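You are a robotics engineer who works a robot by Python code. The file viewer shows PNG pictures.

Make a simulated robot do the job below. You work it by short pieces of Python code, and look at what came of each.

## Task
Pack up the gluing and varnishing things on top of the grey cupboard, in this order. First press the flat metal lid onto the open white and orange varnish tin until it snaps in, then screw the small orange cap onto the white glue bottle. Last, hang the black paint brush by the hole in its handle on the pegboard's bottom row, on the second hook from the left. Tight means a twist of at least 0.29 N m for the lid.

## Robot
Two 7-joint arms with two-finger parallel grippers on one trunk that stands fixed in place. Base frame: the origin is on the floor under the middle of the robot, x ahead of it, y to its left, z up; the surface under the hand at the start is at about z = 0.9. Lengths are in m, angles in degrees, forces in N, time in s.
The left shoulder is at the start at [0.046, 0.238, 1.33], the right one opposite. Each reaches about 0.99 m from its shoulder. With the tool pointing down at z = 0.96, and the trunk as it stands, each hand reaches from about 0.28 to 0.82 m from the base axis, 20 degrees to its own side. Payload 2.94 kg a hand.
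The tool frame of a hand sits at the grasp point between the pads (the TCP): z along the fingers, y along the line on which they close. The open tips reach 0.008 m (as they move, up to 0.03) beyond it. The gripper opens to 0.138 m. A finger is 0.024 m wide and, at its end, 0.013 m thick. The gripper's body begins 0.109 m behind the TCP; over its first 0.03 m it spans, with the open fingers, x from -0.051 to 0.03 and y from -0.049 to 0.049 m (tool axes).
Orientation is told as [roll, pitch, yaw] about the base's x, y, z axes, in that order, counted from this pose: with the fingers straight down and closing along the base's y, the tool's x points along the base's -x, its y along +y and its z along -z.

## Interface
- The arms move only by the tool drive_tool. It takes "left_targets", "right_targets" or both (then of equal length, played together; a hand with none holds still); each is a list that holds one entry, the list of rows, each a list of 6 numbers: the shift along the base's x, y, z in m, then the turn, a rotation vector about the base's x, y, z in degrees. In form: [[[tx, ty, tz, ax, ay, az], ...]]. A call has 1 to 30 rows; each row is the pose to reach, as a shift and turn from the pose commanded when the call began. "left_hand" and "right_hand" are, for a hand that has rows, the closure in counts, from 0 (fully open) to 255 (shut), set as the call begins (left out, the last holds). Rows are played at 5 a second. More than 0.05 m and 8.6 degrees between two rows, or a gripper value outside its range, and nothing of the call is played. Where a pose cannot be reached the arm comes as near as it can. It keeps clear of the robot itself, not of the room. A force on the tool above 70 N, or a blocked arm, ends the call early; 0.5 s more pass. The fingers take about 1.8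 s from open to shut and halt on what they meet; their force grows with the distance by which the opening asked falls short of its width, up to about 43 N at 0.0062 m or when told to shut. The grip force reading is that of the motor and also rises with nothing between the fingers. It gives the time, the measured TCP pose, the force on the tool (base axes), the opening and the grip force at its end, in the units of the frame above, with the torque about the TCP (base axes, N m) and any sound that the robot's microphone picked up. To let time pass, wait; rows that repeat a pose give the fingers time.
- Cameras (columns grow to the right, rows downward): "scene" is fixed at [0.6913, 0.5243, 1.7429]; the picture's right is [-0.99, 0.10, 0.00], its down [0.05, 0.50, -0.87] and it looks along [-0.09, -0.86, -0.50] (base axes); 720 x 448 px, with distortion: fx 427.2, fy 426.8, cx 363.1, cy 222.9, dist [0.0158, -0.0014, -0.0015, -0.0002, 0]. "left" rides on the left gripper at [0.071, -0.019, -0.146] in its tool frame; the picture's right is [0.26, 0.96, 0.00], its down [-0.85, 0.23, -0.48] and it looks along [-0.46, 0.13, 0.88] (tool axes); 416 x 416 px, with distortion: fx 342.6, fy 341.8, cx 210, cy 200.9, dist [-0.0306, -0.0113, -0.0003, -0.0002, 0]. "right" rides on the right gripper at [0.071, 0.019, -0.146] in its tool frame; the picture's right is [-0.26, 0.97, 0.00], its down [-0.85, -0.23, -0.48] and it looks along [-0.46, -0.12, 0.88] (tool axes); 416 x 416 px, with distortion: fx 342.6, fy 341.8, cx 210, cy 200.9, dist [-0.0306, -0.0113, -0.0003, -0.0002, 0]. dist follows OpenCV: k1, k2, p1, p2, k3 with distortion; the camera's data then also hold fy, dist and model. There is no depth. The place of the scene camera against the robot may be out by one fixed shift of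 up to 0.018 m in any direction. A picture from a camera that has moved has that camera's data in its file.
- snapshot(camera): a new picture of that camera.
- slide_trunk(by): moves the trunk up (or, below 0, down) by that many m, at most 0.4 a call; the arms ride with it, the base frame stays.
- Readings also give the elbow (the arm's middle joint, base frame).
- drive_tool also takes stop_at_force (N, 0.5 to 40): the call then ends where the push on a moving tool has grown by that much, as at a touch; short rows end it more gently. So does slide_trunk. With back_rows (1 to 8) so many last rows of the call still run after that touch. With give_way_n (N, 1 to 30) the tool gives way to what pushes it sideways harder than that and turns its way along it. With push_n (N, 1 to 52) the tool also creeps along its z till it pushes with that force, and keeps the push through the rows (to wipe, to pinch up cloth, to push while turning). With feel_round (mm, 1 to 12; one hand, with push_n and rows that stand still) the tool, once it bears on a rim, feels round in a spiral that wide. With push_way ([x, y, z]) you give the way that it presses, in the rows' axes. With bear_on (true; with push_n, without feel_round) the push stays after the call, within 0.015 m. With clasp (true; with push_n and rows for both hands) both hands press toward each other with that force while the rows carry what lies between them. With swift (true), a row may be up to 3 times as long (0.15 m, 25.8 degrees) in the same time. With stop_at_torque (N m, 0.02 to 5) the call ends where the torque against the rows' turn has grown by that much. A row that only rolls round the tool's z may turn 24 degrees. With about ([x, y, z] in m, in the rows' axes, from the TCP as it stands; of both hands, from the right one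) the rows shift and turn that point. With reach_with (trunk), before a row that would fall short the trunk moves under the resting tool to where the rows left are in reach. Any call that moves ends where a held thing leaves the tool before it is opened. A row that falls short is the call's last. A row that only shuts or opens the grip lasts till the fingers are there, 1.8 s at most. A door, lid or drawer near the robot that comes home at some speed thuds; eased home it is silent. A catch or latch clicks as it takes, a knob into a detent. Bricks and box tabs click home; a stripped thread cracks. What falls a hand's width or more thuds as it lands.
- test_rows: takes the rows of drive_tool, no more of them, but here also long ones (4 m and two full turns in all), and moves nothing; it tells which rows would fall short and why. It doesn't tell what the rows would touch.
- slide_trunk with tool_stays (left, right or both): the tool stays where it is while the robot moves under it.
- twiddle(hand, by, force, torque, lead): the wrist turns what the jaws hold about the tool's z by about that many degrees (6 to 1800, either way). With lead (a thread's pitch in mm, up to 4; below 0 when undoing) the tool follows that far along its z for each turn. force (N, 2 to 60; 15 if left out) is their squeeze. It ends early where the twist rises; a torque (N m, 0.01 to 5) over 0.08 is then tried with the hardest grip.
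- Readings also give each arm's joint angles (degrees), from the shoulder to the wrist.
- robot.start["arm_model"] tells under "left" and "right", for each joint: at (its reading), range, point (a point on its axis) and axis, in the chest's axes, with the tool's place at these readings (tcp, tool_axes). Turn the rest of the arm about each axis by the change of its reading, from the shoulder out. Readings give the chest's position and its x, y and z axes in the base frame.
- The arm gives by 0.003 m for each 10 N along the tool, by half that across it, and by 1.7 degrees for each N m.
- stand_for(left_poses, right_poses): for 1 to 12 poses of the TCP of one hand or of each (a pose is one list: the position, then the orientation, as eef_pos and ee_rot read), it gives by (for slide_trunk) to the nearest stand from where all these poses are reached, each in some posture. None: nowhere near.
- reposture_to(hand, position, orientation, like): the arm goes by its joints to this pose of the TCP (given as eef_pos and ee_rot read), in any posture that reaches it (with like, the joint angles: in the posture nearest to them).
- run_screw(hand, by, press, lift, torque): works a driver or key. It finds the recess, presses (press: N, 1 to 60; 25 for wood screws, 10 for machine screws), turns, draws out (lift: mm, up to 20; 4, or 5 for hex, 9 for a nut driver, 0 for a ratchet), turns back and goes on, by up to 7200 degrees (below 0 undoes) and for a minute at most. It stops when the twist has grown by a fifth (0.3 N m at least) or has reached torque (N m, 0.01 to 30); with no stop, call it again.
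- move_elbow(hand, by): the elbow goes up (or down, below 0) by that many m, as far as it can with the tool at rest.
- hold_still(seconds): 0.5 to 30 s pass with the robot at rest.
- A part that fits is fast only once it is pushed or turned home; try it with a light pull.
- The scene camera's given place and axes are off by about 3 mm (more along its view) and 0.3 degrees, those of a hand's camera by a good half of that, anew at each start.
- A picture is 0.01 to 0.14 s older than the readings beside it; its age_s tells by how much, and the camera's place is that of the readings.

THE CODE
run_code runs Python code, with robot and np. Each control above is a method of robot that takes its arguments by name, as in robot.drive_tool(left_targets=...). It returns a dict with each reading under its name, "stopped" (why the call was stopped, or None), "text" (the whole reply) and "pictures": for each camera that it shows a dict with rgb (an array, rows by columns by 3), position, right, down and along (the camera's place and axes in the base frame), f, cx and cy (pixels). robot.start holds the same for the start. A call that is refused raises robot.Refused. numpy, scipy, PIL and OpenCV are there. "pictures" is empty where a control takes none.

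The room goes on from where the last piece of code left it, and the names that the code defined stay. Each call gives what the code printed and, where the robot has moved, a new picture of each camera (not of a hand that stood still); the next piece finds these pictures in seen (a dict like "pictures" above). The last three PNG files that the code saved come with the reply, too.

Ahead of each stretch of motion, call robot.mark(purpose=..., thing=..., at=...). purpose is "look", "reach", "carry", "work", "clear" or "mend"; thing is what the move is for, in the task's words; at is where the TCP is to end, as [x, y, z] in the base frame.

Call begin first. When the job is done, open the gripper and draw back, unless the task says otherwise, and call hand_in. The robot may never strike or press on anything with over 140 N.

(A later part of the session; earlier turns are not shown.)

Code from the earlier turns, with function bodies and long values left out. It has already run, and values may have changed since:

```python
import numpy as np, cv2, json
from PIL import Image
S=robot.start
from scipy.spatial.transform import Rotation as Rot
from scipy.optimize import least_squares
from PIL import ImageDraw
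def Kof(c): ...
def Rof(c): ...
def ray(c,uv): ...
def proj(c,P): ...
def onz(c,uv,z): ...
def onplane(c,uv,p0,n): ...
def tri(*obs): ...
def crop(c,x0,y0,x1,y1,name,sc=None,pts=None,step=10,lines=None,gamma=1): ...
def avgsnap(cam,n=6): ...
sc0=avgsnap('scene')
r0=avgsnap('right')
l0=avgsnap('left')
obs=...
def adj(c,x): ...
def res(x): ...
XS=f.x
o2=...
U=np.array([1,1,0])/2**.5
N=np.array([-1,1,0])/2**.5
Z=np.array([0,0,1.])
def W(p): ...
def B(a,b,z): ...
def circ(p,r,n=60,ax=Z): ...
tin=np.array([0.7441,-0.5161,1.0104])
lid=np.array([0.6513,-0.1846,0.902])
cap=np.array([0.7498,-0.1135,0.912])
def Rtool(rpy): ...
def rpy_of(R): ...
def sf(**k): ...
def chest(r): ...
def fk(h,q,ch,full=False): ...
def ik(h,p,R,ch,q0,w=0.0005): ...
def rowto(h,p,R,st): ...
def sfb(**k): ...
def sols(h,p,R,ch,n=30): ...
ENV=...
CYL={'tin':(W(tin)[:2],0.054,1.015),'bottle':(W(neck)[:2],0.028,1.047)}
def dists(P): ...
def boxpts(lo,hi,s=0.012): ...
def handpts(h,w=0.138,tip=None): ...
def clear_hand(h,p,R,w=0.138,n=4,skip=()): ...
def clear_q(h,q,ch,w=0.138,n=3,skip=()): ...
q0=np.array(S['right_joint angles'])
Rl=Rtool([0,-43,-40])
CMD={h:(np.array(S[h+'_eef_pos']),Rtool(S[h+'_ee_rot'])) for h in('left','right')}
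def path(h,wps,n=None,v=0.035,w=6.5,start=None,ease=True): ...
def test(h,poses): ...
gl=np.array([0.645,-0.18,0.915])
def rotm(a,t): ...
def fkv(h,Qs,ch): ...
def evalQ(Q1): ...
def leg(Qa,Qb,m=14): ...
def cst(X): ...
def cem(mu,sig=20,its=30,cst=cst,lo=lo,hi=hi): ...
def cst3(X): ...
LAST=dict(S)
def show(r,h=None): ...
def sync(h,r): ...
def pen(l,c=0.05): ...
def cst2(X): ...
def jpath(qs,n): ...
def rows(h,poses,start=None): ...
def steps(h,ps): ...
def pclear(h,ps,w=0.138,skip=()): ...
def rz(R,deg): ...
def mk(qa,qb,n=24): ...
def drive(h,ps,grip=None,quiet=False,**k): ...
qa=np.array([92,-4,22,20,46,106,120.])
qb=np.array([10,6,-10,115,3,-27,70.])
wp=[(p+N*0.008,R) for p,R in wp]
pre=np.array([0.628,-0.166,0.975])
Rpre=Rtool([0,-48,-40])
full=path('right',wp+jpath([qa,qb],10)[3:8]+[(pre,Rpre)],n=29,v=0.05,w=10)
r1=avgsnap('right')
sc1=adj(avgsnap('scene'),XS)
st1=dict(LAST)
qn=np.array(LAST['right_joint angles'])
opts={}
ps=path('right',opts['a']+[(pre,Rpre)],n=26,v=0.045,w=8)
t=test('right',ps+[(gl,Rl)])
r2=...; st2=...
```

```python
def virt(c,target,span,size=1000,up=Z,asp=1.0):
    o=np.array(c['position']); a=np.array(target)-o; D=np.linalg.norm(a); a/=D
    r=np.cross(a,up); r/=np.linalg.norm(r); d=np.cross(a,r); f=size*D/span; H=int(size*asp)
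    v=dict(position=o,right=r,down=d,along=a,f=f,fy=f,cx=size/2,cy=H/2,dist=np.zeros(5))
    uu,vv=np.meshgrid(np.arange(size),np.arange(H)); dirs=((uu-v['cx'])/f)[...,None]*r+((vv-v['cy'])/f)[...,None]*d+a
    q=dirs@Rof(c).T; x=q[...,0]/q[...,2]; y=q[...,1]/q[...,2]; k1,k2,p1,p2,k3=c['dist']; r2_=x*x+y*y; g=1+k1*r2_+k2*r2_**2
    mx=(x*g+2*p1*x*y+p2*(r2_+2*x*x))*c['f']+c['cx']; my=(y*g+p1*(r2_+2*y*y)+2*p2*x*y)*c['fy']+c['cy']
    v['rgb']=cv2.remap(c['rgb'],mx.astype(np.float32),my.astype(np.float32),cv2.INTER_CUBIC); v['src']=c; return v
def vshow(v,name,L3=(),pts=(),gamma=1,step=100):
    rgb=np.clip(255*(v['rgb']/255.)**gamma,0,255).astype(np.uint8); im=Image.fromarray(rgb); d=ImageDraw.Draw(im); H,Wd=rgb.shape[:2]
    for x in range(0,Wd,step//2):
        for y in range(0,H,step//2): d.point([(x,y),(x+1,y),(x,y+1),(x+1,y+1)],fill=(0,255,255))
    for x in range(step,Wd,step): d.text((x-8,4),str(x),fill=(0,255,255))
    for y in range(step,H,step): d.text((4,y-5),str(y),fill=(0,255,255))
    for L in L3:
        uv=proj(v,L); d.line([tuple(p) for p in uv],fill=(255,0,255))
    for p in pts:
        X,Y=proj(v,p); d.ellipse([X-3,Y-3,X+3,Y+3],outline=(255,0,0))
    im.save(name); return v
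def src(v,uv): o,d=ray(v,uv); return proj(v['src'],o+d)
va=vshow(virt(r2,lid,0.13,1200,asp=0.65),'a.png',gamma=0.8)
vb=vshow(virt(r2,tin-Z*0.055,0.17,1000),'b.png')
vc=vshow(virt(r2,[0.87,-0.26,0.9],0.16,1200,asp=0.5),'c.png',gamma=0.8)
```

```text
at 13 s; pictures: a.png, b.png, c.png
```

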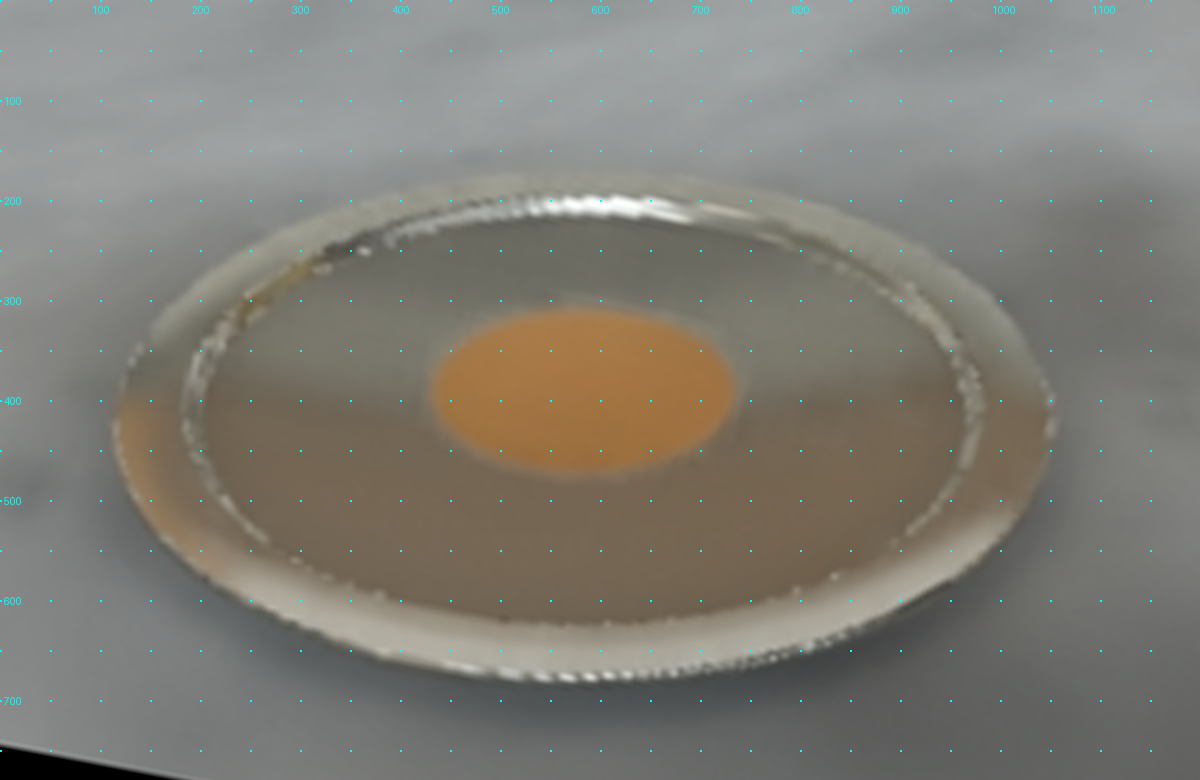

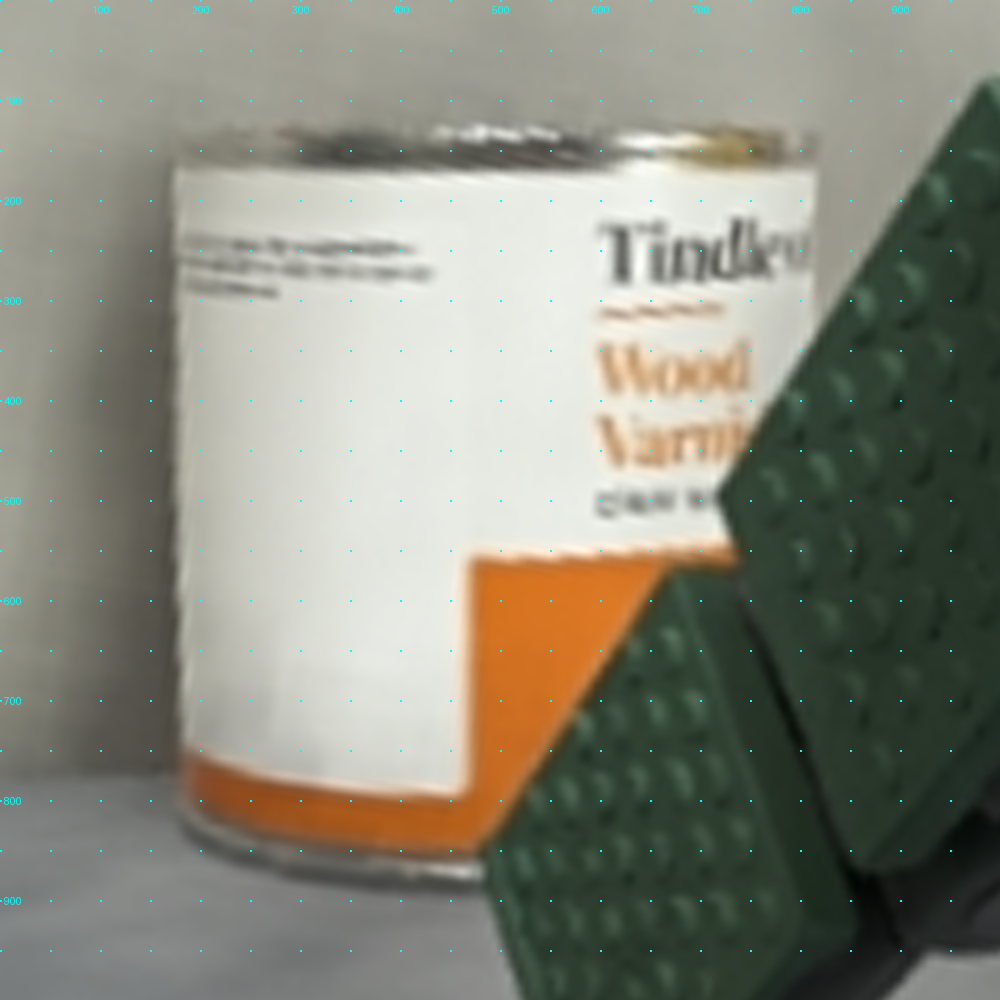

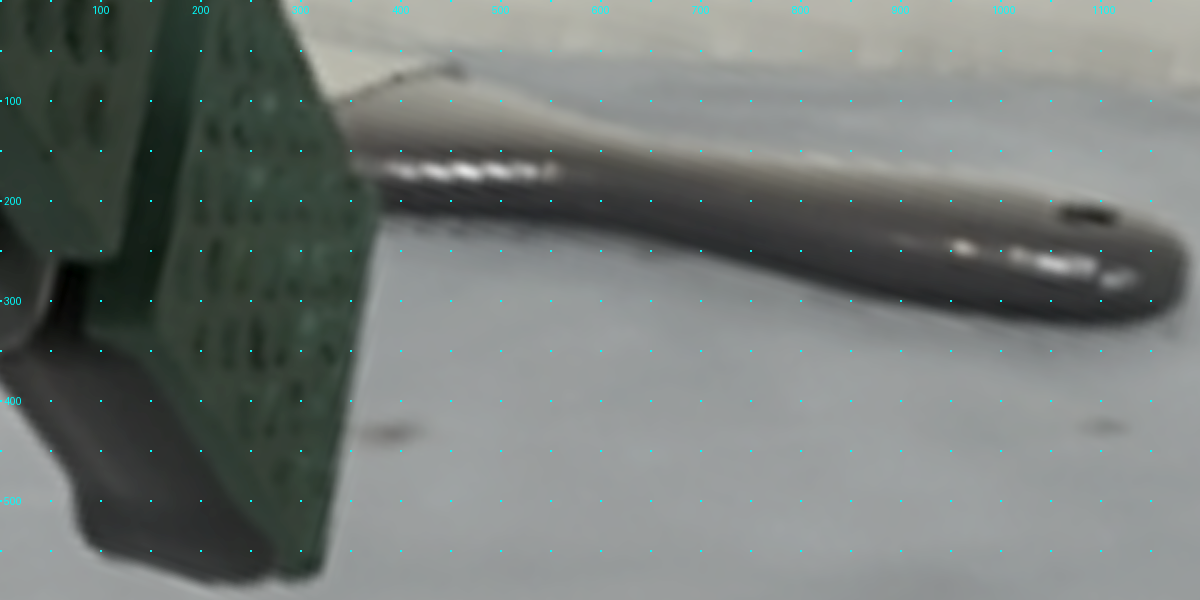

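```python
crop(r2,50,170,130,270,'a.png',gamma=0.5)
crop(r2,310,110,400,210,'b.png',gamma=0.5)
vd=vshow(virt(r2,cap-Z*0.006,0.05,800),'c.png',gamma=0.8)
```

```text
at 13 s; pictures: a.png, b.png, c.png
```

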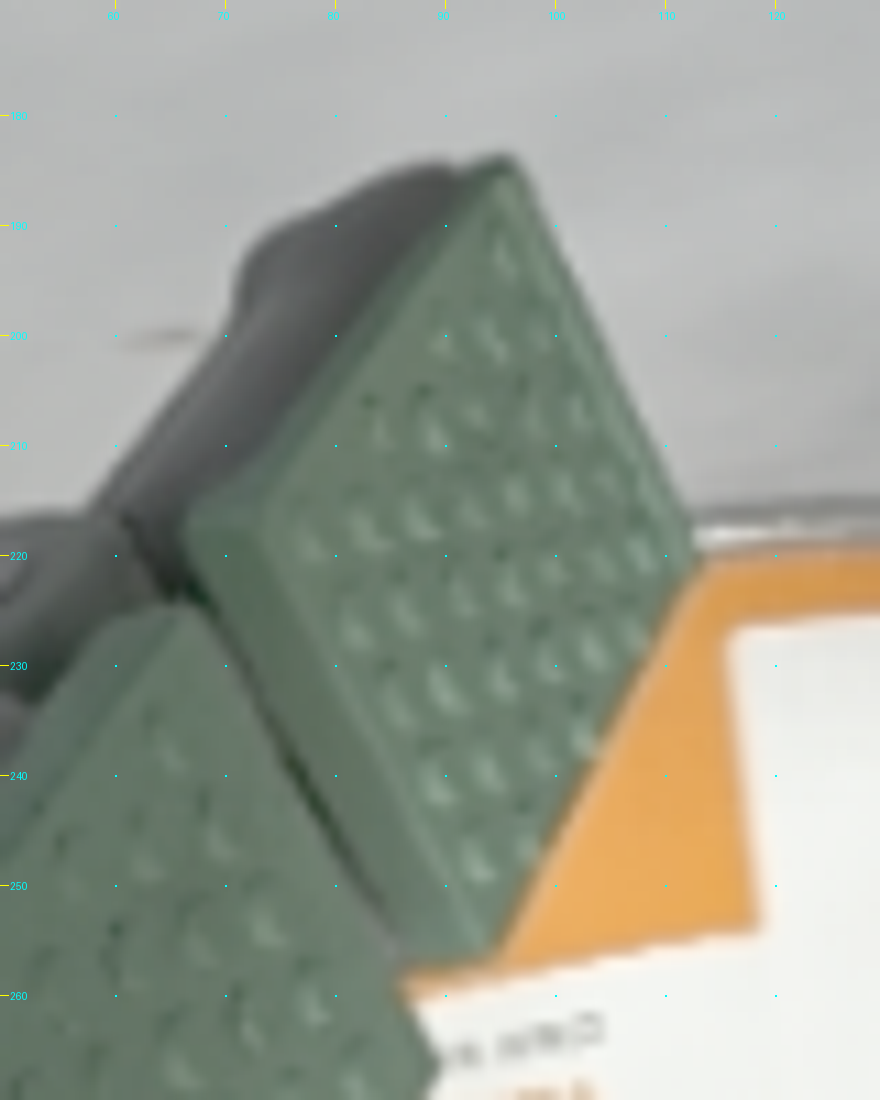

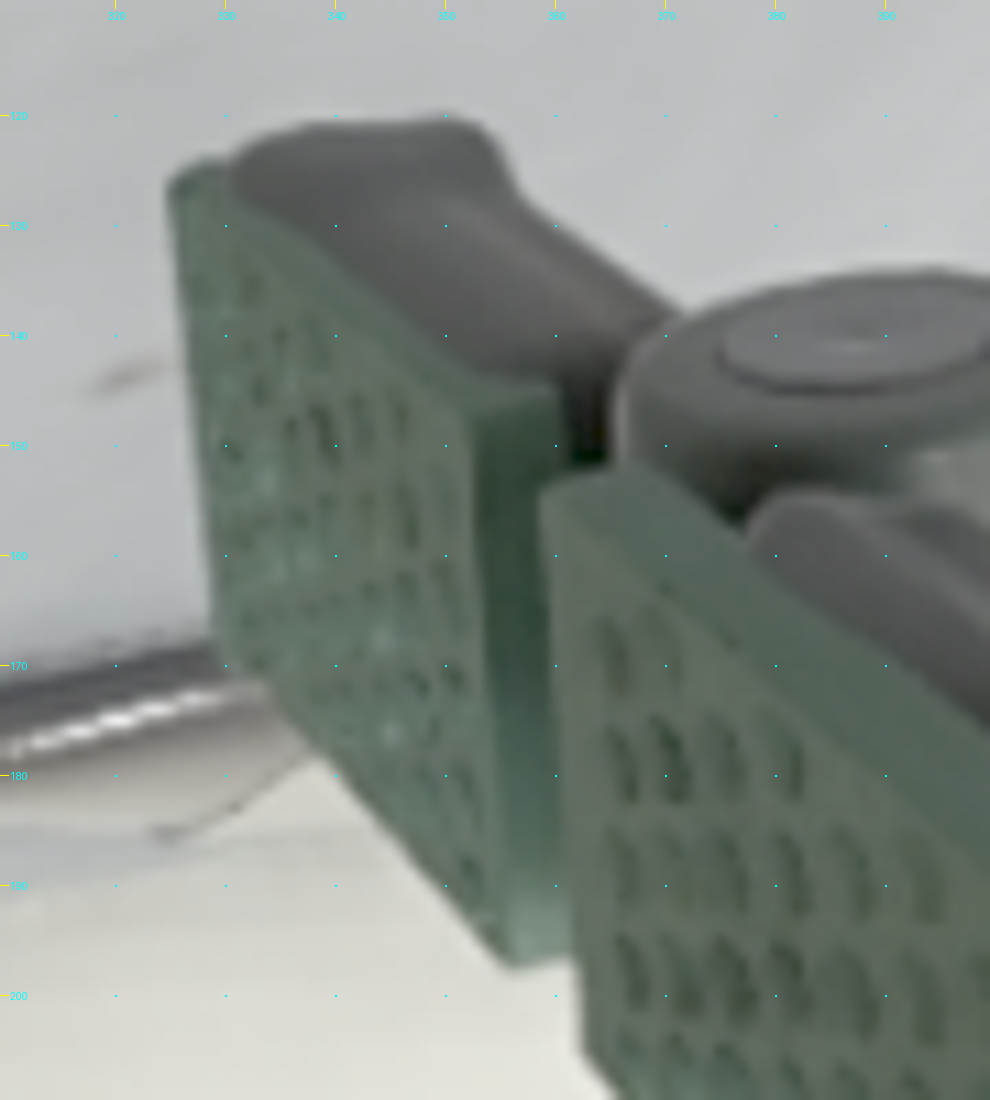

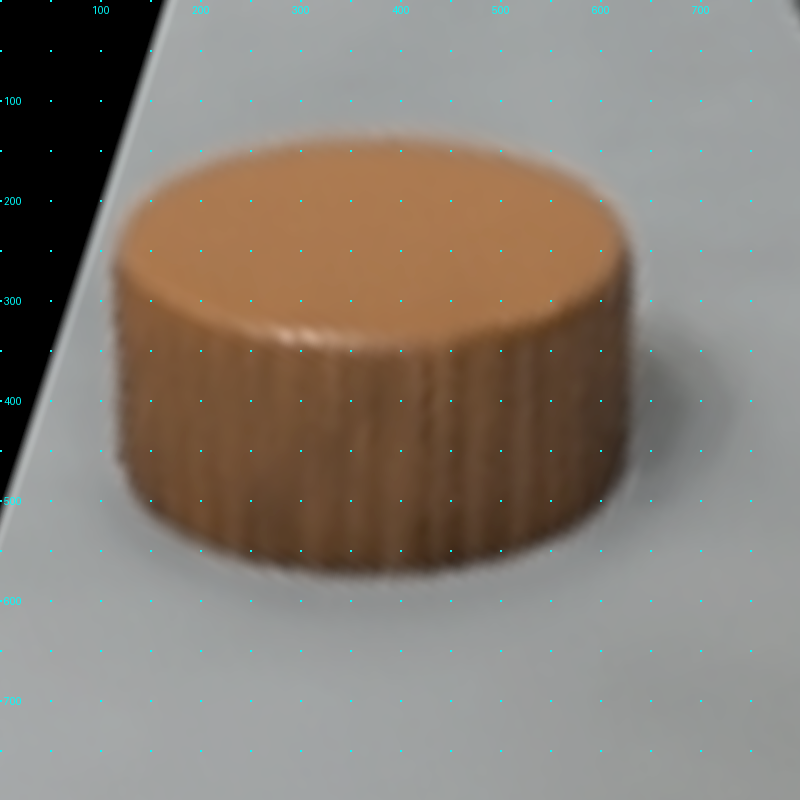

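```python
def madj(c,x):
    c=dict(c); Rc=Rof(c); u_,_,v_=np.linalg.svd(Rc); Rc=u_@v_
    c['position']=np.array(c['position'])+Rc.T@x[:3]; Rn=(Rc.T@Rot.from_rotvec(x[3:6]).as_matrix()).T
    c['right'],c['down'],c['along']=Rn; return c
def toolcam(c,st,h):
    R=Rtool(st[h+'_ee_rot']);p=np.array(st[h+'_eef_pos']); t=dict(c); t['position']=R.T@(c['position']-p)
    for a in('right','down','along'): t[a]=R.T@c[a]
    return t
tcs=[toolcam(c,s,'right') for c,s in((r0,S),(r1,st1),(r2,st2))]
for t in tcs: print(t['position'],t['right'],t['along'])
TC=dict(tcs[2]); 
for a in('position','right','down','along'): TC[a]=np.mean([t[a] for t in tcs],0)
def blob(c,uv,rad,fn):
    x0,y0=int(uv[0]-rad),int(uv[1]-rad); sub=c['rgb'][y0:y0+2*rad+1,x0:x0+2*rad+1].astype(float); w=fn(sub); lo_,hi_=np.median(np.r_[w[0],w[-1],w[:,0],w[:,-1]]),np.percentile(w,99)
    w=np.clip(((w-lo_)/(hi_-lo_)-0.3)/0.4,0,1); yy,xx=np.mgrid[:w.shape[0],:w.shape[1]]; return (x0+(w*xx).sum()/w.sum(),y0+(w*yy).sum()/w.sum())
org=lambda s:s[...,0]-s[...,2]; dark=lambda s:-s.sum(-1)
IM={'r0':(r0,'R'),'l0':(l0,'L'),'s':(sc0,'S'),'r1':(r1,'R'),'r2':(r2,'R')}
OB={}
for k in ('lid','cap','sp1','sp2','sp3','sp4','sp5','hole'):
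    OB[k]={{'r':'r0','l':'l0','s':'s'}[a]:b for a,b in obs[k].items()}
for k in ('sp1','sp2','sp3','sp4'):
    for a in OB[k]: OB[k][a]=blob(IM[a][0],np.round(OB[k][a]),4,dark)
for a in OB['lid']: OB['lid'][a]=blob(IM[a][0],np.round(OB['lid'][a]),10,org)
OB['lid']['r2']=src(va,(582,386.5)); OB['cap']['r2']=src(vd,(373,234)); OB['hole']['r2']=src(vc,(1088,214)); OB['hole']['r0']=(319.6,172)
OB['sp4']['r2']=src(vc,(390,434)); OB['sp2']['r2']=(64.5,200.2)
OB['sp6']={'r2':src(vc,(1105,426)),'r0':(326.3,154.4),'s':(286.8,354.8)}
OB['h2tip']={'r1':(279.3,231.7),'s':(254.4,141)}
OB['h2bend']={'r1':(287.8,258.5),'s':(252.7,147.7)}
OB['h2hole']={'r1':(283,299.5),'s':(232.2,144.6)}
OB['ph1']={'r1':(298.5,266),'s':(240,131.2)}
OB['ph2']={'r1':(309.8,291.3),'s':(241.5,141.9)}
OB['lab1']={'r2':src(vb,(470,557)),'s':(312.2,291.8)}
OB['lab2']={'r2':src(vb,(468,794)),'s':(312.7,301.5)}
for k in('shelfLback','shelfRback'): OB[k]={'r0':o2[k]['r'],'s':o2[k]['s']}
FING=[((95.8,182.8),1,-0.059),((113.5,220),-1,-0.059),((324.3,125.2),1,0.059),((329,168),-1,0.059)]
def BA(verbose=True):
    global MX,PT,FT
    keys=list(OB); P0_=[tri(*[(IM[a][0],b) for a,b in OB[k].items()])[0] for k in keys]
    flat=[k for k in keys if k.startswith('sp')]
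    def un(x): return {'R':x[:6],'L':x[6:12],'S':x[12:18]},x[18:21],x[21:].reshape(-1,3)
    def rs(x):
        M,e,P=un(x); cams={a:madj(c,M[t]) for a,(c,t) in IM.items()}; r=[]
        for k,p in zip(keys,P):
            for a,b in OB[k].items(): r.append((proj(cams[a],p)-b)/0.4)
            if k in flat: r.append([(p[2]-e[0])/0.0003])
        tc=madj(TC,M['R'])
        for uv,sx,y in FING: r.append((proj(tc,[sx*e[1],y,e[2]])-uv)/0.7)
        r+=[M['R'][:3]/0.0018,M['L'][:3]/0.0018,M['S'][:3]/0.012,M['R'][3:]/0.003,M['L'][3:]/0.003,M['S'][3:]/0.005]
        return np.concatenate(r)
    f=least_squares(rs,np.concatenate([np.zeros(18),[0.897,0.012,0.015],np.ravel(P0_)]),loss='soft_l1',x_scale=0.001)
    MX,FT,P=un(f.x); PT=dict(zip(keys,P)); sd=np.sqrt(np.diag(np.linalg.inv(f.jac.T@f.jac)))
    for k,v in MX.items(): print(k,(v[:3]*1000).round(1),np.degrees(v[3:]).round(2))
    print('table z, half width, tip z',FT,sd[18:21],'rms',np.sqrt(np.mean(f.fun**2)))
    if verbose:
        for k in keys: print(k,PT[k],W(PT[k]),[(a,(proj(madj(IM[a][0],MX[IM[a][1]]),PT[k])-b).round(1).tolist()) for a,b in OB[k].items()])
BA()
tc=madj(TC,MX['R'])
for uv,y in [((352.2,125.5),0.0691),((355.5,171.5),0.0691)]+[(u,y) for u,_,y in FING]+[((352,148),0.059),((356,197.5),0.059)]: print(onplane(tc,uv,[0,y,0],[0,1,0]))
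```

```text
[ 0.0708  0.0187 -0.1457] [-0.2621  0.9651  0.0011] [-0.4583 -0.1254  0.8799]
[ 0.0723  0.0189 -0.1458] [-0.2623  0.9651  0.0017] [-0.4601 -0.1265  0.8788]
[ 0.0706  0.0203 -0.1455] [-0.2623  0.9649 -0.0036] [-0.4611 -0.122   0.8789]
R [-1.8  0.7  1.7] [-0.05  0.33 -0.03]
L [-0.1  0.9 -0.8] [-0.1  -0.04 -0.03]
S [11.4 -6.4 14.1] [-0.06 -0.01 -0.08]
table z, half width, tip z [0.902  0.0116 0.0161] [0.0008 0.0002 0.0014] rms 0.3605050693164792
lid [ 0.6519 -0.1836  0.9041] [ 0.3311 -0.5908  0.9041] [('r0', [-0.0, -0.1]), ('l0', [-0.0, 0.1]), ('s', [-0.1, 0.1]), ('r2', [-0.0, 0.0])]
cap [ 0.7496 -0.113   0.9181] [ 0.4501 -0.61    0.9181] [('r0', [0.1, 0.1]), ('l0', [0.1, 0.3]), ('s', [0.1, -0.2]), ('r2', [-0.1, -0.1])]
sp1 [ 0.5887 -0.3996  0.902 ] [ 0.1337 -0.6989  0.902 ] [('r0', [0.0, -0.0]), ('l0', [-0.0, -0.0]), ('s', [-0.0, 0.0])]
sp2 [ 0.6431 -0.4054  0.9019] [ 0.1681 -0.7414  0.9019] [('r0', [0.0, -0.2]), ('l0', [-0.0, -0.2]), ('s', [0.2, -0.0]), ('r2', [0.2, 0.2])]
sp3 [ 0.5057 -0.3796  0.902 ] [ 0.0892 -0.626   0.902 ] [('r0', [0.1, -0.0]), ('l0', [-0.1, -0.0])]
sp4 [ 0.8323 -0.2096  0.902 ] [ 0.4404 -0.7368  0.902 ] [('l0', [-0.0, -0.1]), ('s', [-0.2, -0.1]), ('r2', [-0.0, -0.1])]
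sp5 [ 0.9133 -0.1287  0.902 ] [ 0.5548 -0.7368  0.902 ] [('l0', [0.1, 0.1]), ('s', [0.1, -0.1])]
hole [ 0.8267 -0.3068  0.9166] [ 0.3676 -0.8015  0.9166] [('r0', [-0.0, 0.0]), ('s', [-0.0, 0.2]), ('r2', [-0.0, 0.1])]
sp6 [ 0.7925 -0.2823  0.9021] [ 0.3607 -0.76    0.9021] [('r2', [-0.1, -0.1]), ('r0', [-0.0, 0.5]), ('s', [0.2, 0.2])]
h2tip [ 0.8177 -0.3731  1.4404] [ 0.3144 -0.8421  1.4404] [('r1', [-0.0, 0.0]), ('s', [0.0, -0.0])]
h2bend [ 0.8246 -0.3802  1.4231] [ 0.3142 -0.8519  1.4231] [('r1', [0.0, -0.0]), ('s', [-0.1, 0.1])]
h2hole [ 0.8766 -0.4323  1.4135] [ 0.3142 -0.9255  1.4135] [('r1', [-0.0, 0.0]), ('s', [0.1, -0.1])]
ph1 [ 0.8587 -0.4506  1.4378] [ 0.2886 -0.9259  1.4378] [('r1', [-0.0, 0.0]), ('s', [0.0, -0.0])]
ph2 [ 0.8589 -0.4502  1.4129] [ 0.289  -0.9257  1.4129] [('r1', [-0.0, 0.0]), ('s', [0.0, -0.0])]
lab1 [ 0.7259 -0.4645  0.9545] [ 0.1848 -0.8417  0.9545] [('r2', [-0.0, 0.0]), ('s', [-0.0, 0.0])]
lab2 [ 0.7267 -0.4653  0.9177] [ 0.1848 -0.8428  0.9177] [('r2', [-0.0, 0.0]), ('s', [-0.1, 0.1])]
shelfLback [ 0.9852 -0.3217  1.2298] [ 0.4692 -0.9241  1.2298] [('r0', [0.0, -0.0]), ('s', [-0.0, -0.0])]
shelfRback [ 0.6062 -0.7015  1.2269] [-0.0674 -0.9247  1.2269] [('r0', [0.0, -0.1]), ('s', [-0.1, -0.1])]
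[0.0114 0.0691 0.0072]
[-0.0122  0.0691  0.0073]
[ 0.0118 -0.059   0.0161]
[-0.0118 -0.059   0.0162]
[0.0116 0.059  0.0159]
[-0.0115  0.059   0.0161]
[ 0.0131  0.059  -0.0203]
[-0.009   0.059  -0.0207]
at 13 s; pictures: none, as the robot has not moved
```

```python
def cam(a): return madj(IM[a][0],MX[IM[a][1]])
ZT=FT[0]; lid=PT['lid'].copy(); cap=PT['cap'].copy(); sc=cam('s')
def circfit(ob,c0,r0_,free=(0,1,2,3)):
    x0=np.array([*c0,r0_])
    def rs(y):
        x=x0.copy(); x[list(free)]=y; out=[]
        for c,uvs in ob:
            q=proj(c,circ(x[:3],x[3],721)); 
            for uv in uvs:
                i=min(np.argmin(np.linalg.norm(q-uv,axis=1)),719); t=q[i+1]-q[i]; t/=np.linalg.norm(t); d=np.array(uv)-q[i]; out.append(t[0]*d[1]-t[1]*d[0])
        return out
    f=least_squares(rs,x0[list(free)],x_scale=0.001); x0[list(free)]=f.x; return x0,np.round(f.fun,1)
rim=[src(va,p) for p in[(111,435),(1056,425),(580,681),(585,171),(300,221),(900,240),(300,628),(880,620),(150,520),(1010,535)]]
print('lid rim',circfit([(cam('r2'),rim)],lid,0.05,(2,3)))
inn=[src(va,p) for p in[(186,410),(981,410),(580,627),(585,195)]]
print('lid inner',circfit([(cam('r2'),inn)],lid,0.042,(2,3)))
print('cap',circfit([(cam('r2'),[src(vd,p) for p in[(113,250),(633,245),(373,131),(373,350)]])],cap,0.016,(2,3)),circfit([(cam('r2'),[src(vd,p) for p in[(120,460),(628,455),(373,576)]])],[*cap[:2],ZT],0.016,(2,3)))
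tin=np.array([0.7441,-0.5145,1.0185]); neck=tri((cam('r0'),(176,155.8)),(sc,(335.2,235.9)))[0]; print('neck',neck,W(neck))
x,e=circfit([(cam('r2'),[src(vb,p) for p in[(300,126),(500,125),(700,128)]]),(cam('r0'),[(233,156.3),(257,178),(250,194.5),(210,170),(250,163)]),(sc,[(286,267),(323,264),(305,254.3),(303,276)])],tin,0.0535); print('tin',x,e,W(x[:3]))
tin=x[:3]; RT=x[3]
L3=[circ(tin,RT),circ([*tin[:2],ZT],RT),circ(tin,0.0445),circ(neck,0.0138),circ([*neck[:2],ZT],0.028),circ([*neck[:2],1.008],0.028)]
vshow(virt(cam('r2'),tin-Z*0.055,0.17,800),'a.png',L3)
vshow(virt(cam('r0'),(tin+neck)/2-Z*0.04,0.3,1000,asp=0.7),'b.png',L3)
vshow(virt(sc,(tin+neck)/2-Z*0.06,0.26,1000,asp=0.9),'c.png',L3);
```

```text
lid rim (array([ 0.6519, -0.1836,  0.9053,  0.0493]), array([-0.1,  0.6,  0.4,  0. ,  0.3, -0.5, -0.4, -0. , -1.1,  0.8]))
lid inner (array([ 0.6519, -0.1836,  0.9053,  0.042 ]), array([-0.6,  0.1,  0.3,  0.5]))
cap (array([ 0.7496, -0.113 ,  0.9181,  0.016 ]), array([-0.1, -0.2,  0.5,  0.5])) (array([ 0.7496, -0.113 ,  0.903 ,  0.0159]), array([-0.,  0.,  0.]))
neck [ 0.6494 -0.6086  1.0501] [ 0.0289 -0.8896  1.0501]
tin [ 0.7436 -0.514   1.0188  0.0533] [ 0.3  0.4  0.   0.3 -0.3 -0.   0.2 -0.3  0.2 -0.1 -0.6  0.9] [ 0.1624 -0.8893  1.0188]
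at 13 s; pictures: a.png, b.png, c.png
```

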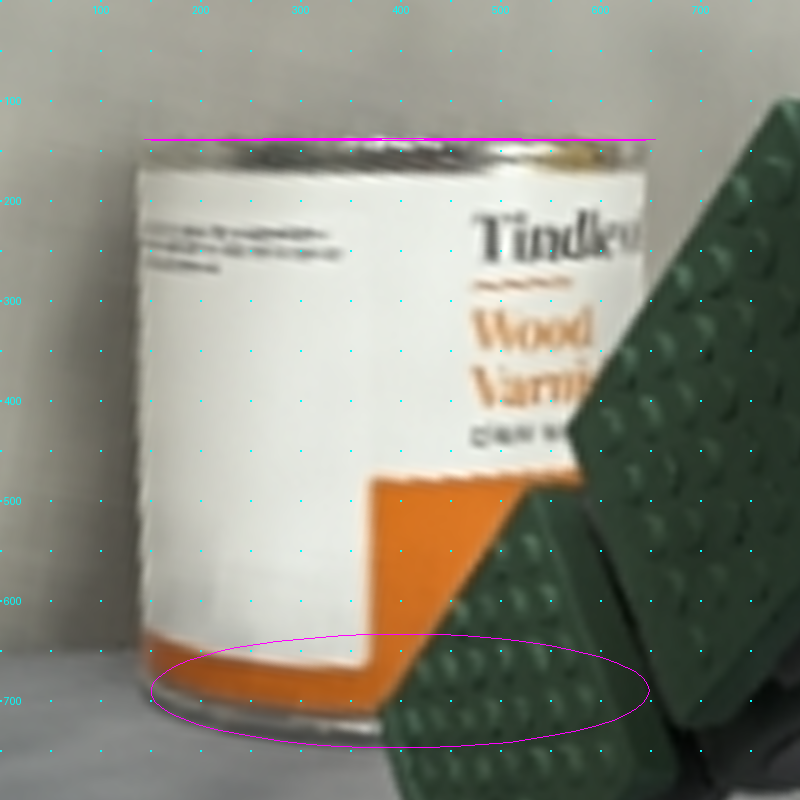

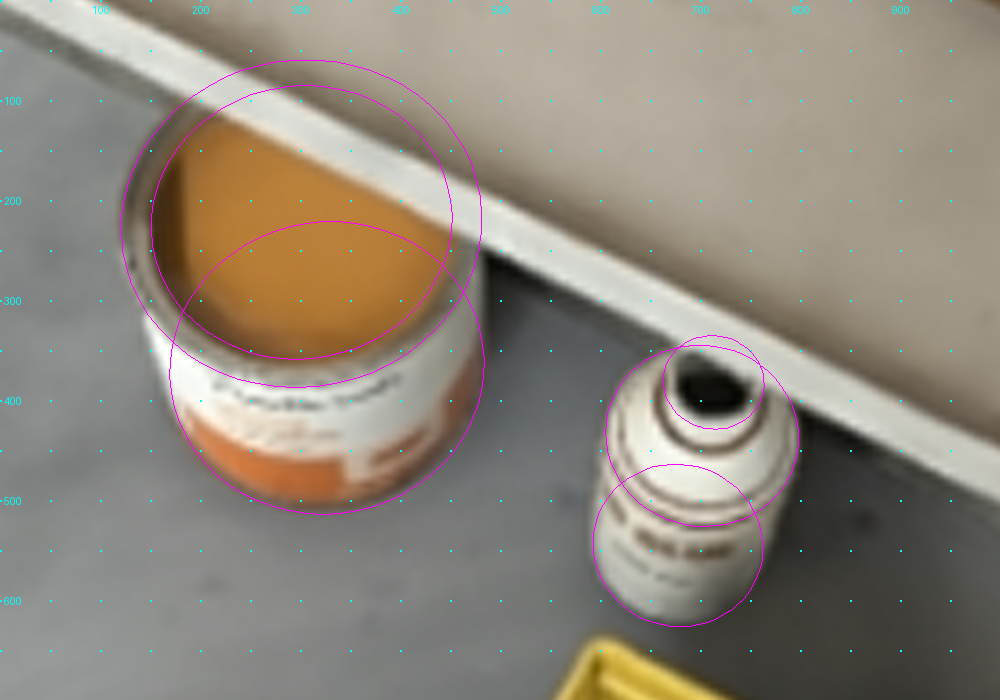

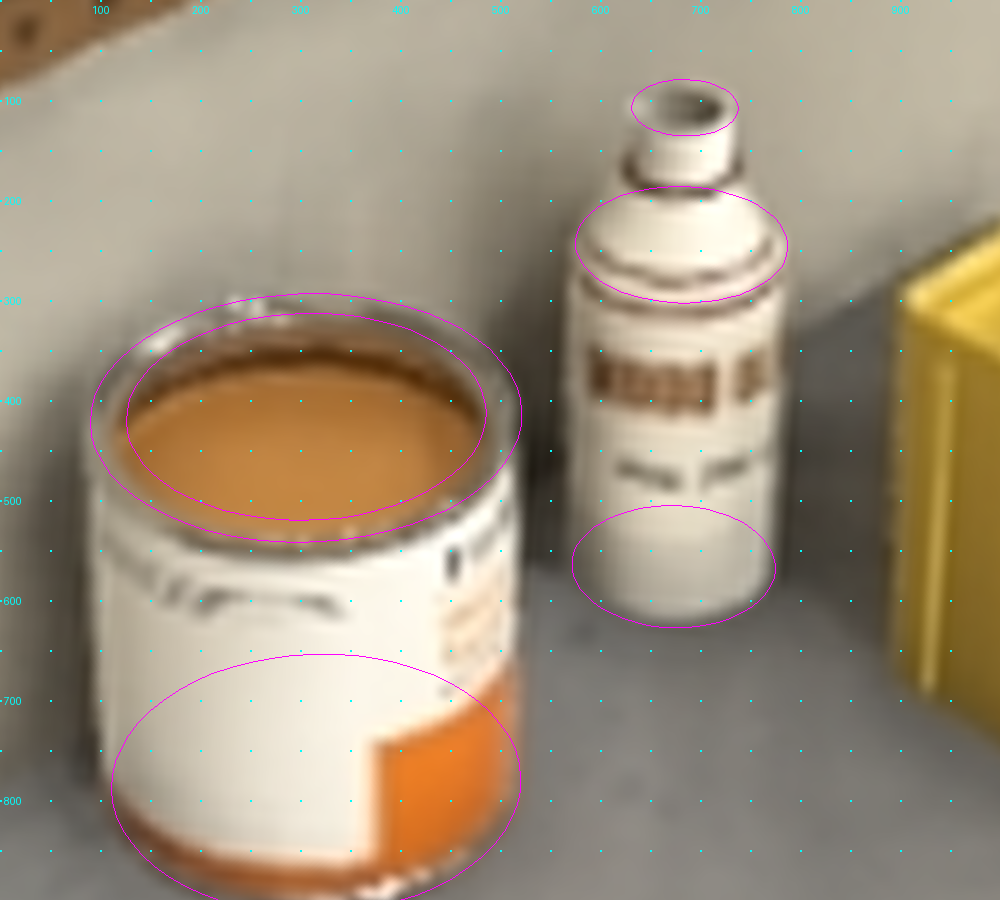

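```python
tin=tin+U*0.0016; CYL['tin']=(W(tin)[:2],0.054,1.019); CYL['bottle']=(W(neck)[:2],0.0285,1.051)
ENV['cup']=((-0.175,-0.945,0),(0.574,-0.49,0.902)); ENV['ybox']=((-0.124,-0.815,0.89),(0.028,-0.585,1.029))
def tipz(w): return 0.0296-0.071+np.sqrt(0.071**2-(w/2-0.0177)**2)
def cnt(w): return int(round((0.138-w)/0.138*255))
Rl=Rtool([0,-47,-42])
CO=np.array([0.0118,0,tipz(0.099)])
gl=np.array([*lid[:2],ZT])-Rl@CO
gt=tin-Rl@CO
print(CO,gl,gt,clear_hand('right',gt+Z*0.01,Rl,0.099,6))
q=ik('right',gl,Rl,chest(LAST),LAST['right_joint angles'])[0]; print(q,clear_q('right',q,chest(LAST),0.1,6))
ps=path('right',[(gl+Z*0.025+N*0.003,Rl),(gl+Z*0.002,Rl)],n=7)
print(steps('right',ps))
robot.mark(purpose='reach',thing='flat metal lid',at=gl.tolist())
r=drive('right',ps,grip=cnt(0.109))
r3=avgsnap('right'); st3=dict(LAST); IM['r3']=(r3,'R')
va=vshow(virt(cam('r3'),lid,0.16,1200,asp=0.5),'a.png',[circ(lid+Z*0.0012,0.0495),circ(lid,0.0165)],gamma=0.8)
```

```text
[0.0118 0.     0.0221] [ 0.6459 -0.1782  0.9257] [ 0.7387 -0.5074  1.0425] [(0.01, 'fing', 'tin'), (0.02, 'body', 'shelf'), (0.037, 'fing', 'bottle'), (0.039, 'fing', 'wall'), (0.061, 'fing', 'board'), (0.08, 'body', 'board')]
[  47.7782   27.7823  -64.1717   96.8897    8.3515 -106.646   106.1345] [(0.001, 'fing', 'cup'), (0.052, 'upper', 'ybox'), (0.057, 'fore', 'ybox'), (0.07, 'body', 'cup'), (0.083, 'cam', 'cup'), (0.112, 'upper', 'cup')]
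{'n': 7, 'len': np.float64(0.054), 'rot': 2, 'maxd': np.float64(0.01), 'maxw': np.float64(0.7)}
time: 15.2
right_eef_pos: [0.6453, -0.1784, 0.9275]
right_ee_rot: [-0.4, -47.0, -41.7]
right_wrist_force: [0.4, 1.0, -0.1]
right_moment: [0.0, 0.03, 0.01]
right_grip_width: 0.1089
right_finger_force: 0.1
right_joint angles: [48.0, 27.8, -64.3, 97.3, 8.5, -107.1, 106.0]
right_elbow: [0.3256, -0.3569, 1.0729]
right joints allow a turn about the tool's z of: [110.0, -330.0]
trunk travel left (down, up): [-0.466, 0.269]
chest position: [0.0114, 0.0009, 1.2936]
err mm [-0.6 -0.2 -0.2] deg 0.27 stopped None
at 15 s; pictures: scene, right, a.png
```

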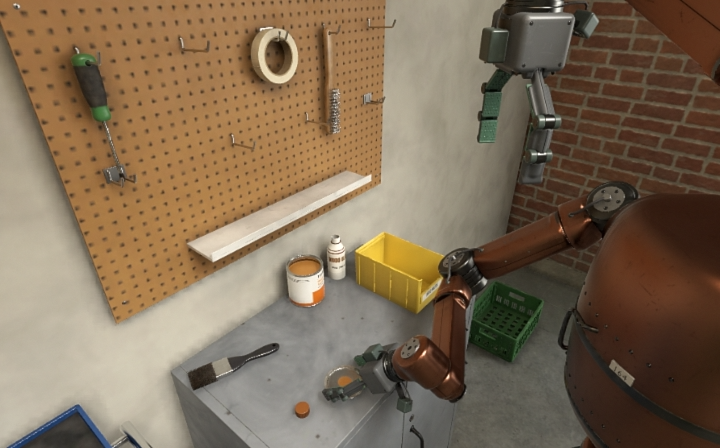

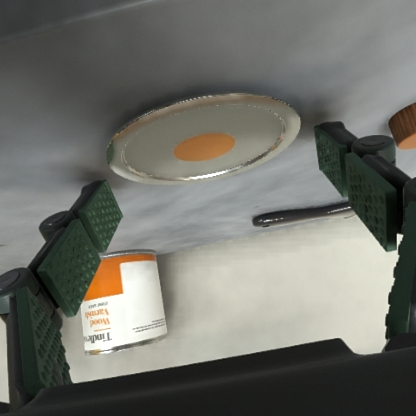

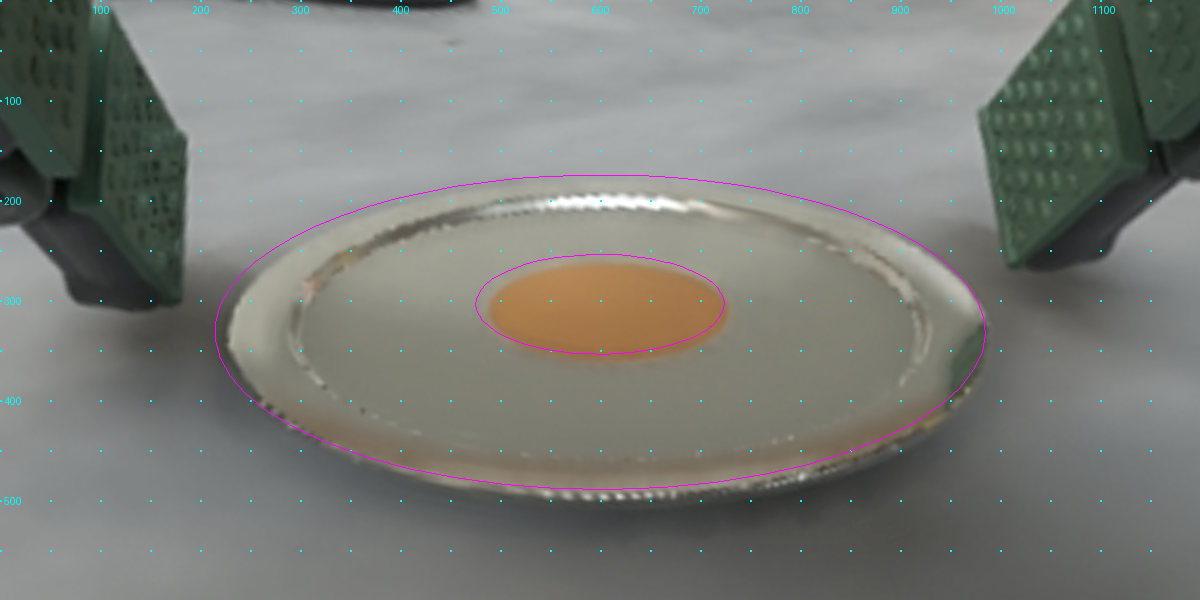

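```python
p,R=CMD['right']; p=p-Rl[:,1]*0.0005
r=drive('right',[(p-Z*d,R) for d in(0.0015,0.0025,0.0035,0.0045,0.0055,0.0065)],stop_at_force=3)
print((np.array(r['right_eef_pos'])+Rtool(r['right_ee_rot'])@[0.0118,0,tipz(0.109)]))
```

```text
time: 16.6
right_eef_pos: [0.6448, -0.1795, 0.9219]
right_ee_rot: [-0.2, -47.0, -41.7]
right_wrist_force: [-1.0, 0.0, 1.0]
right_moment: [0.04, -0.08, 0.02]
right_grip_width: 0.1089
right_finger_force: 0.2
right_joint angles: [47.6, 27.7, -64.5, 96.8, 8.1, -106.5, 106.2]
right_elbow: [0.3259, -0.3583, 1.0722]
right joints allow a turn about the tool's z of: [110.0, -330.0]
trunk travel left (down, up): [-0.466, 0.269]
chest position: [0.0113, 0.0009, 1.2936]
err mm [-0.8 -0.9  0.7] deg 0.21 stopped None
[ 0.6493 -0.1836  0.9001]
at 17 s; pictures: scene, right
```

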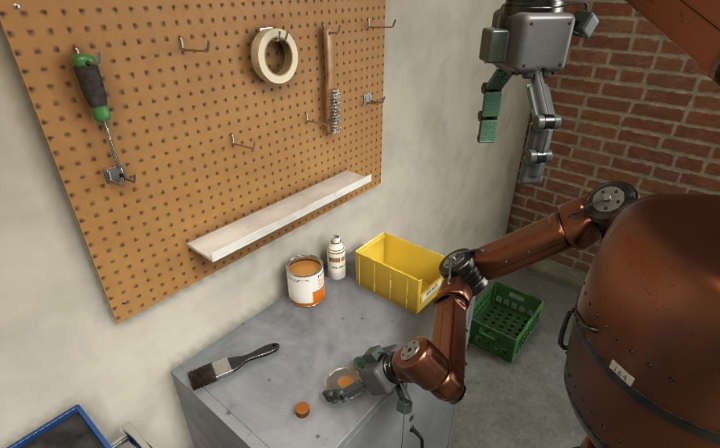

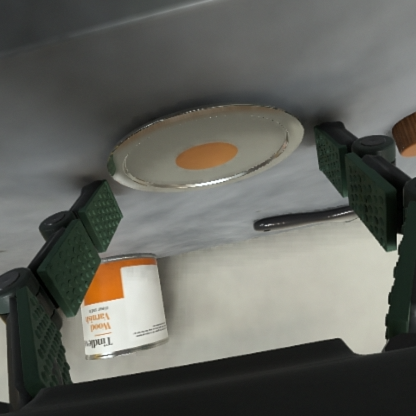

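```python
def rc(n=6,h='right'): return madj(avgsnap(h,n),MX['R' if h=='right' else 'L'])
def scn(n=6): return madj(avgsnap('scene',n),MX['S'])
def meanF(h,n=12):
    rs=[robot.snapshot(camera=h) for i in range(n)]
    if h+'_wrist_force' not in rs[0]: return rs[0].keys()
    return np.mean([x[h+'_wrist_force'] for x in rs],0).round(2),np.mean([x[h+'_moment'] for x in rs],0).round(3),np.std([x[h+'_wrist_force'] for x in rs],0).round(2)
print(meanF('right'))
r4=avgsnap('right'); st4=dict(LAST); IM['r4']=(r4,'R'); c=cam('r4')
uv=blob(c,(206,156),36,org); print(uv)
for z in(0.902,0.9035): print(onz(c,uv,z))
print(tri((c,uv),(cam('r2'),OB['lid']['r2']),(cam('l0'),OB['lid']['l0']),(cam('r0'),OB['lid']['r0'])))
va=vshow(virt(c,lid,0.16,1200,asp=0.5),'a.png',gamma=0.8)
```

```text
dict_keys(['stopped', 'text', 'taken', 'pictures'])
(np.float64(206.4043722868466), np.float64(155.57748501545694))
[ 0.6508 -0.1837  0.902 ]
[ 0.6484 -0.1811  0.9035]
(array([ 0.652 , -0.1838,  0.9029]), [[2.2, 2.0], [-0.4, -1.4], [0.0, -0.0], [-0.3, -0.2]])
at 17 s; pictures: a.png
```

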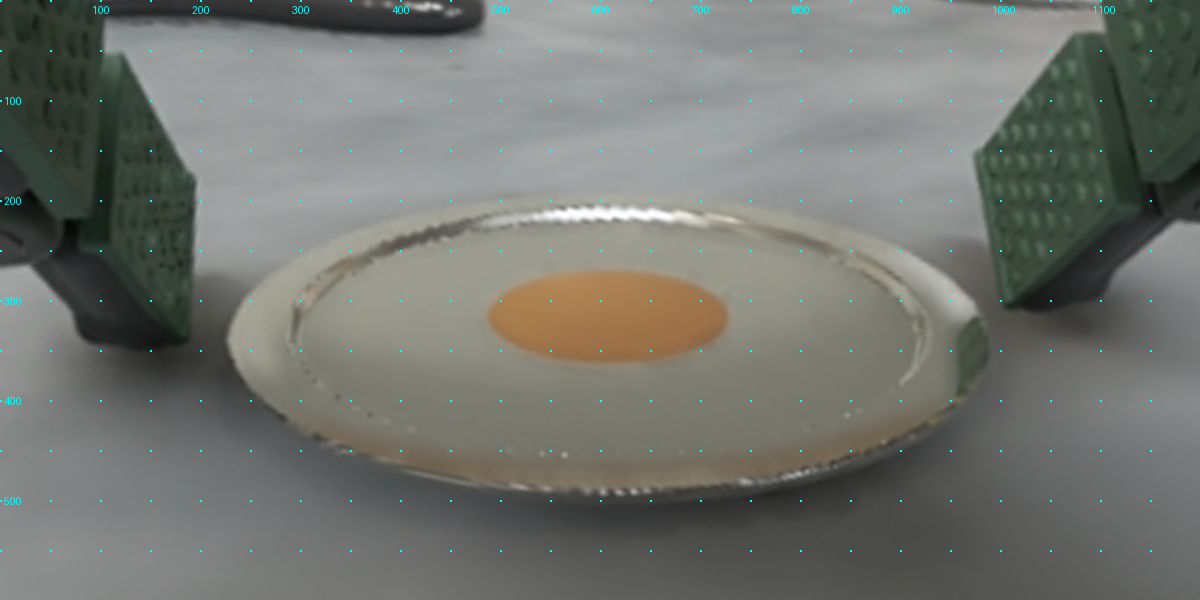

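```python
p,R=CMD['right']
r=drive('right',[(p,R)]*3,grip=cnt(0.093))
c=rc(); r5=c
vshow(virt(c,lid,0.16,1200,asp=0.5),'a.png',gamma=0.8);
```

```text
time: 18.0
right_eef_pos: [0.6446, -0.1783, 0.9239]
right_ee_rot: [0.0, -47.2, -41.8]
right_wrist_force: [-0.7, 0.9, 4.6]
right_mean force: [-0.95, 0.3, 4.91]
right_moment: [-0.03, 0.02, 0.0]
right_grip_width: 0.1044
right_finger_force: 41.7
right_joint angles: [47.6, 27.7, -64.5, 96.9, 8.0, -106.6, 106.3]
right_elbow: [0.3253, -0.3562, 1.0716]
right joints allow a turn about the tool's z of: [110.0, -330.0]
trunk travel left (down, up): [-0.466, 0.269]
chest position: [0.011, 0.0011, 1.2936]
err mm [-1.   0.3  2.7] deg 0.28 stopped None
at 18 s; pictures: scene, right, a.png
```

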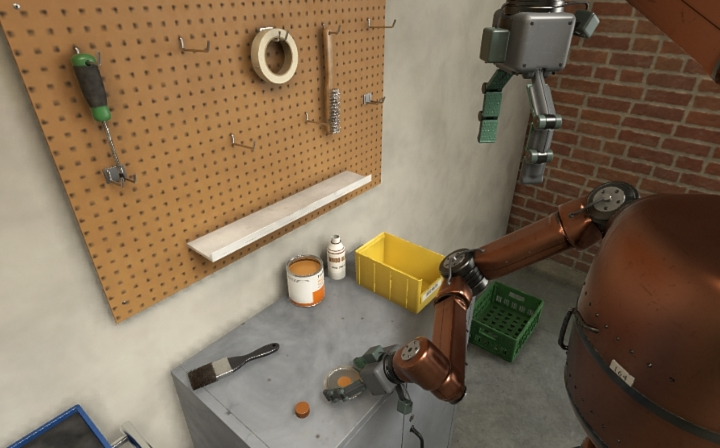

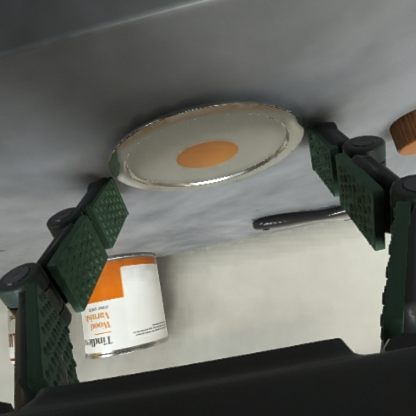

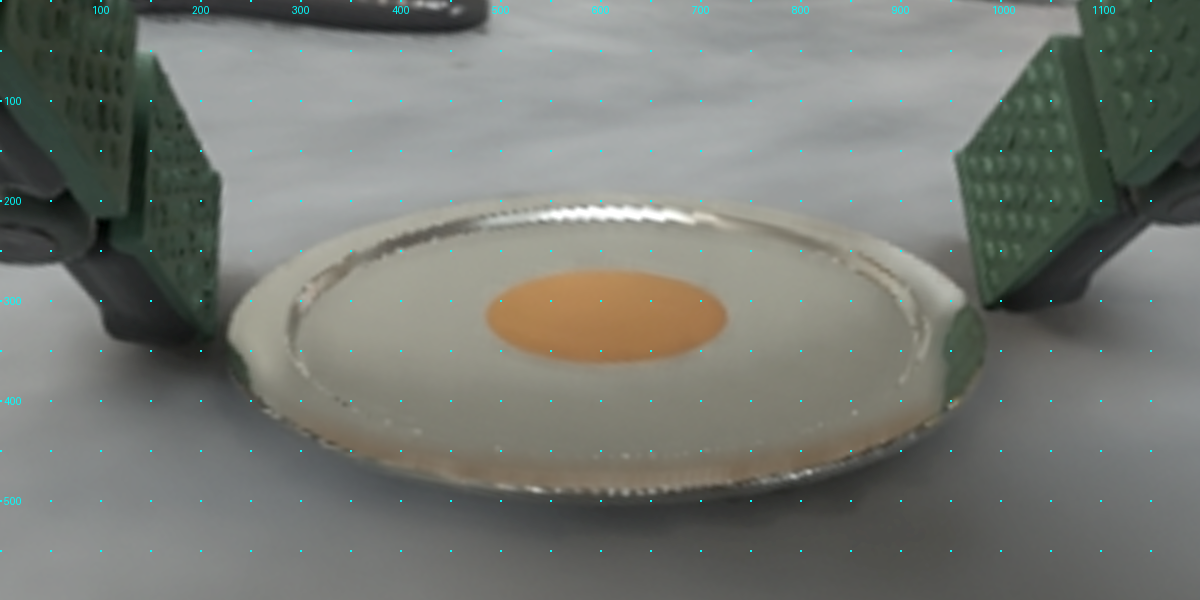

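```python
def simq(h,ps,w=0.1,skip=(),n=3,every=1):
    q=np.array(LAST[h+'_joint angles']); ch=chest(LAST)
    for i,(p,R) in enumerate(ps):
        q,e,a=ik(h,np.array(p),R,ch,q)
        if i%every==0 or i==len(ps)-1: print(i,q.round(0),round(e,1),W(fk(h,q,ch,True)[2][3]).round(2),clear_q(h,q,ch,w,n,skip))
    return q
lidoff=np.array([0.6512,-0.1838,0.9])-np.array([0.6447,-0.1787,0.9232]); print(lidoff)
gt=tin-lidoff; print(gt)
p0=CMD['right'][0]
ps=path('right',[(p0+Z*0.025-N*0.003,Rl),(gt+N*0.2+U*0.09+Z*0.005,Rl),(gt+N*0.11+U*0.025+Z*0.02,Rl),(gt+Z*0.012,Rl)],n=20)
print(steps('right',ps),test('right',ps)); simq('right',ps,0.104,every=2)
```

```text
[ 0.0065 -0.0051 -0.0232]
[ 0.7383 -0.5077  1.042 ]
{'n': 20, 'len': np.float64(0.417), 'rot': 0, 'maxd': np.float64(0.025), 'maxw': np.float64(0.0)} every row is in reach
0 [  48.   28.  -64.   97.    9. -107.  106.] 0.0 [-0.02 -0.48  1.08] [(0.006, 'fing', 'cup'), (0.052, 'upper', 'ybox'), (0.057, 'fore', 'ybox')]
2 [  50.   30.  -61.  101.   10. -110.  104.] 0.0 [-0.02 -0.49  1.09] [(0.041, 'fing', 'cup'), (0.049, 'upper', 'ybox'), (0.054, 'fore', 'ybox')]
4 [  50.   34.  -58.  105.   13. -111.  101.] 0.0 [-0.04 -0.51  1.1 ] [(0.045, 'upper', 'ybox'), (0.05, 'fore', 'ybox'), (0.076, 'fing', 'cup')]
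6 [  50.   39.  -54.  108.   15. -111.   98.] 0.0 [-0.07 -0.53  1.12] [(0.047, 'upper', 'ybox'), (0.052, 'fore', 'ybox'), (0.105, 'fing', 'cup')]
8 [  49.   44.  -51.  110.   17. -109.   95.] 0.0 [-0.1  -0.54  1.13] [(0.053, 'upper', 'ybox'), (0.058, 'fore', 'ybox'), (0.122, 'fing', 'cup')]
10 [  47.   49.  -48.  111.   19. -105.   93.] 0.0 [-0.13 -0.55  1.14] [(0.061, 'upper', 'ybox'), (0.066, 'fore', 'ybox'), (0.101, 'fing', 'tin')]
12 [  45.   54.  -46.  110.   21. -101.   90.] 0.0 [-0.15 -0.55  1.16] [(0.071, 'fing', 'tin'), (0.075, 'upper', 'ybox'), (0.08, 'fore', 'ybox')]
14 [ 44.  57. -44. 107.  23. -95.  87.] 0.0 [-0.18 -0.56  1.17] [(0.048, 'fing', 'tin'), (0.082, 'body', 'shelf'), (0.083, 'fing', 'ybox')]
16 [ 44.  58. -43. 101.  24. -89.  84.] 0.0 [-0.18 -0.56  1.17] [(0.024, 'fing', 'tin'), (0.049, 'body', 'shelf'), (0.054, 'fing', 'bottle')]
18 [ 46.  58. -43.  93.  25. -84.  81.] 0.0 [-0.18 -0.56  1.18] [(0.014, 'fing', 'tin'), (0.024, 'body', 'shelf'), (0.04, 'fing', 'bottle')]
19 [ 46.  58. -43.  91.  25. -82.  80.] 0.0 [-0.17 -0.56  1.18] [(0.013, 'fing', 'tin'), (0.019, 'body', 'shelf'), (0.035, 'fing', 'bottle')]
at 18 s; pictures: scene
```

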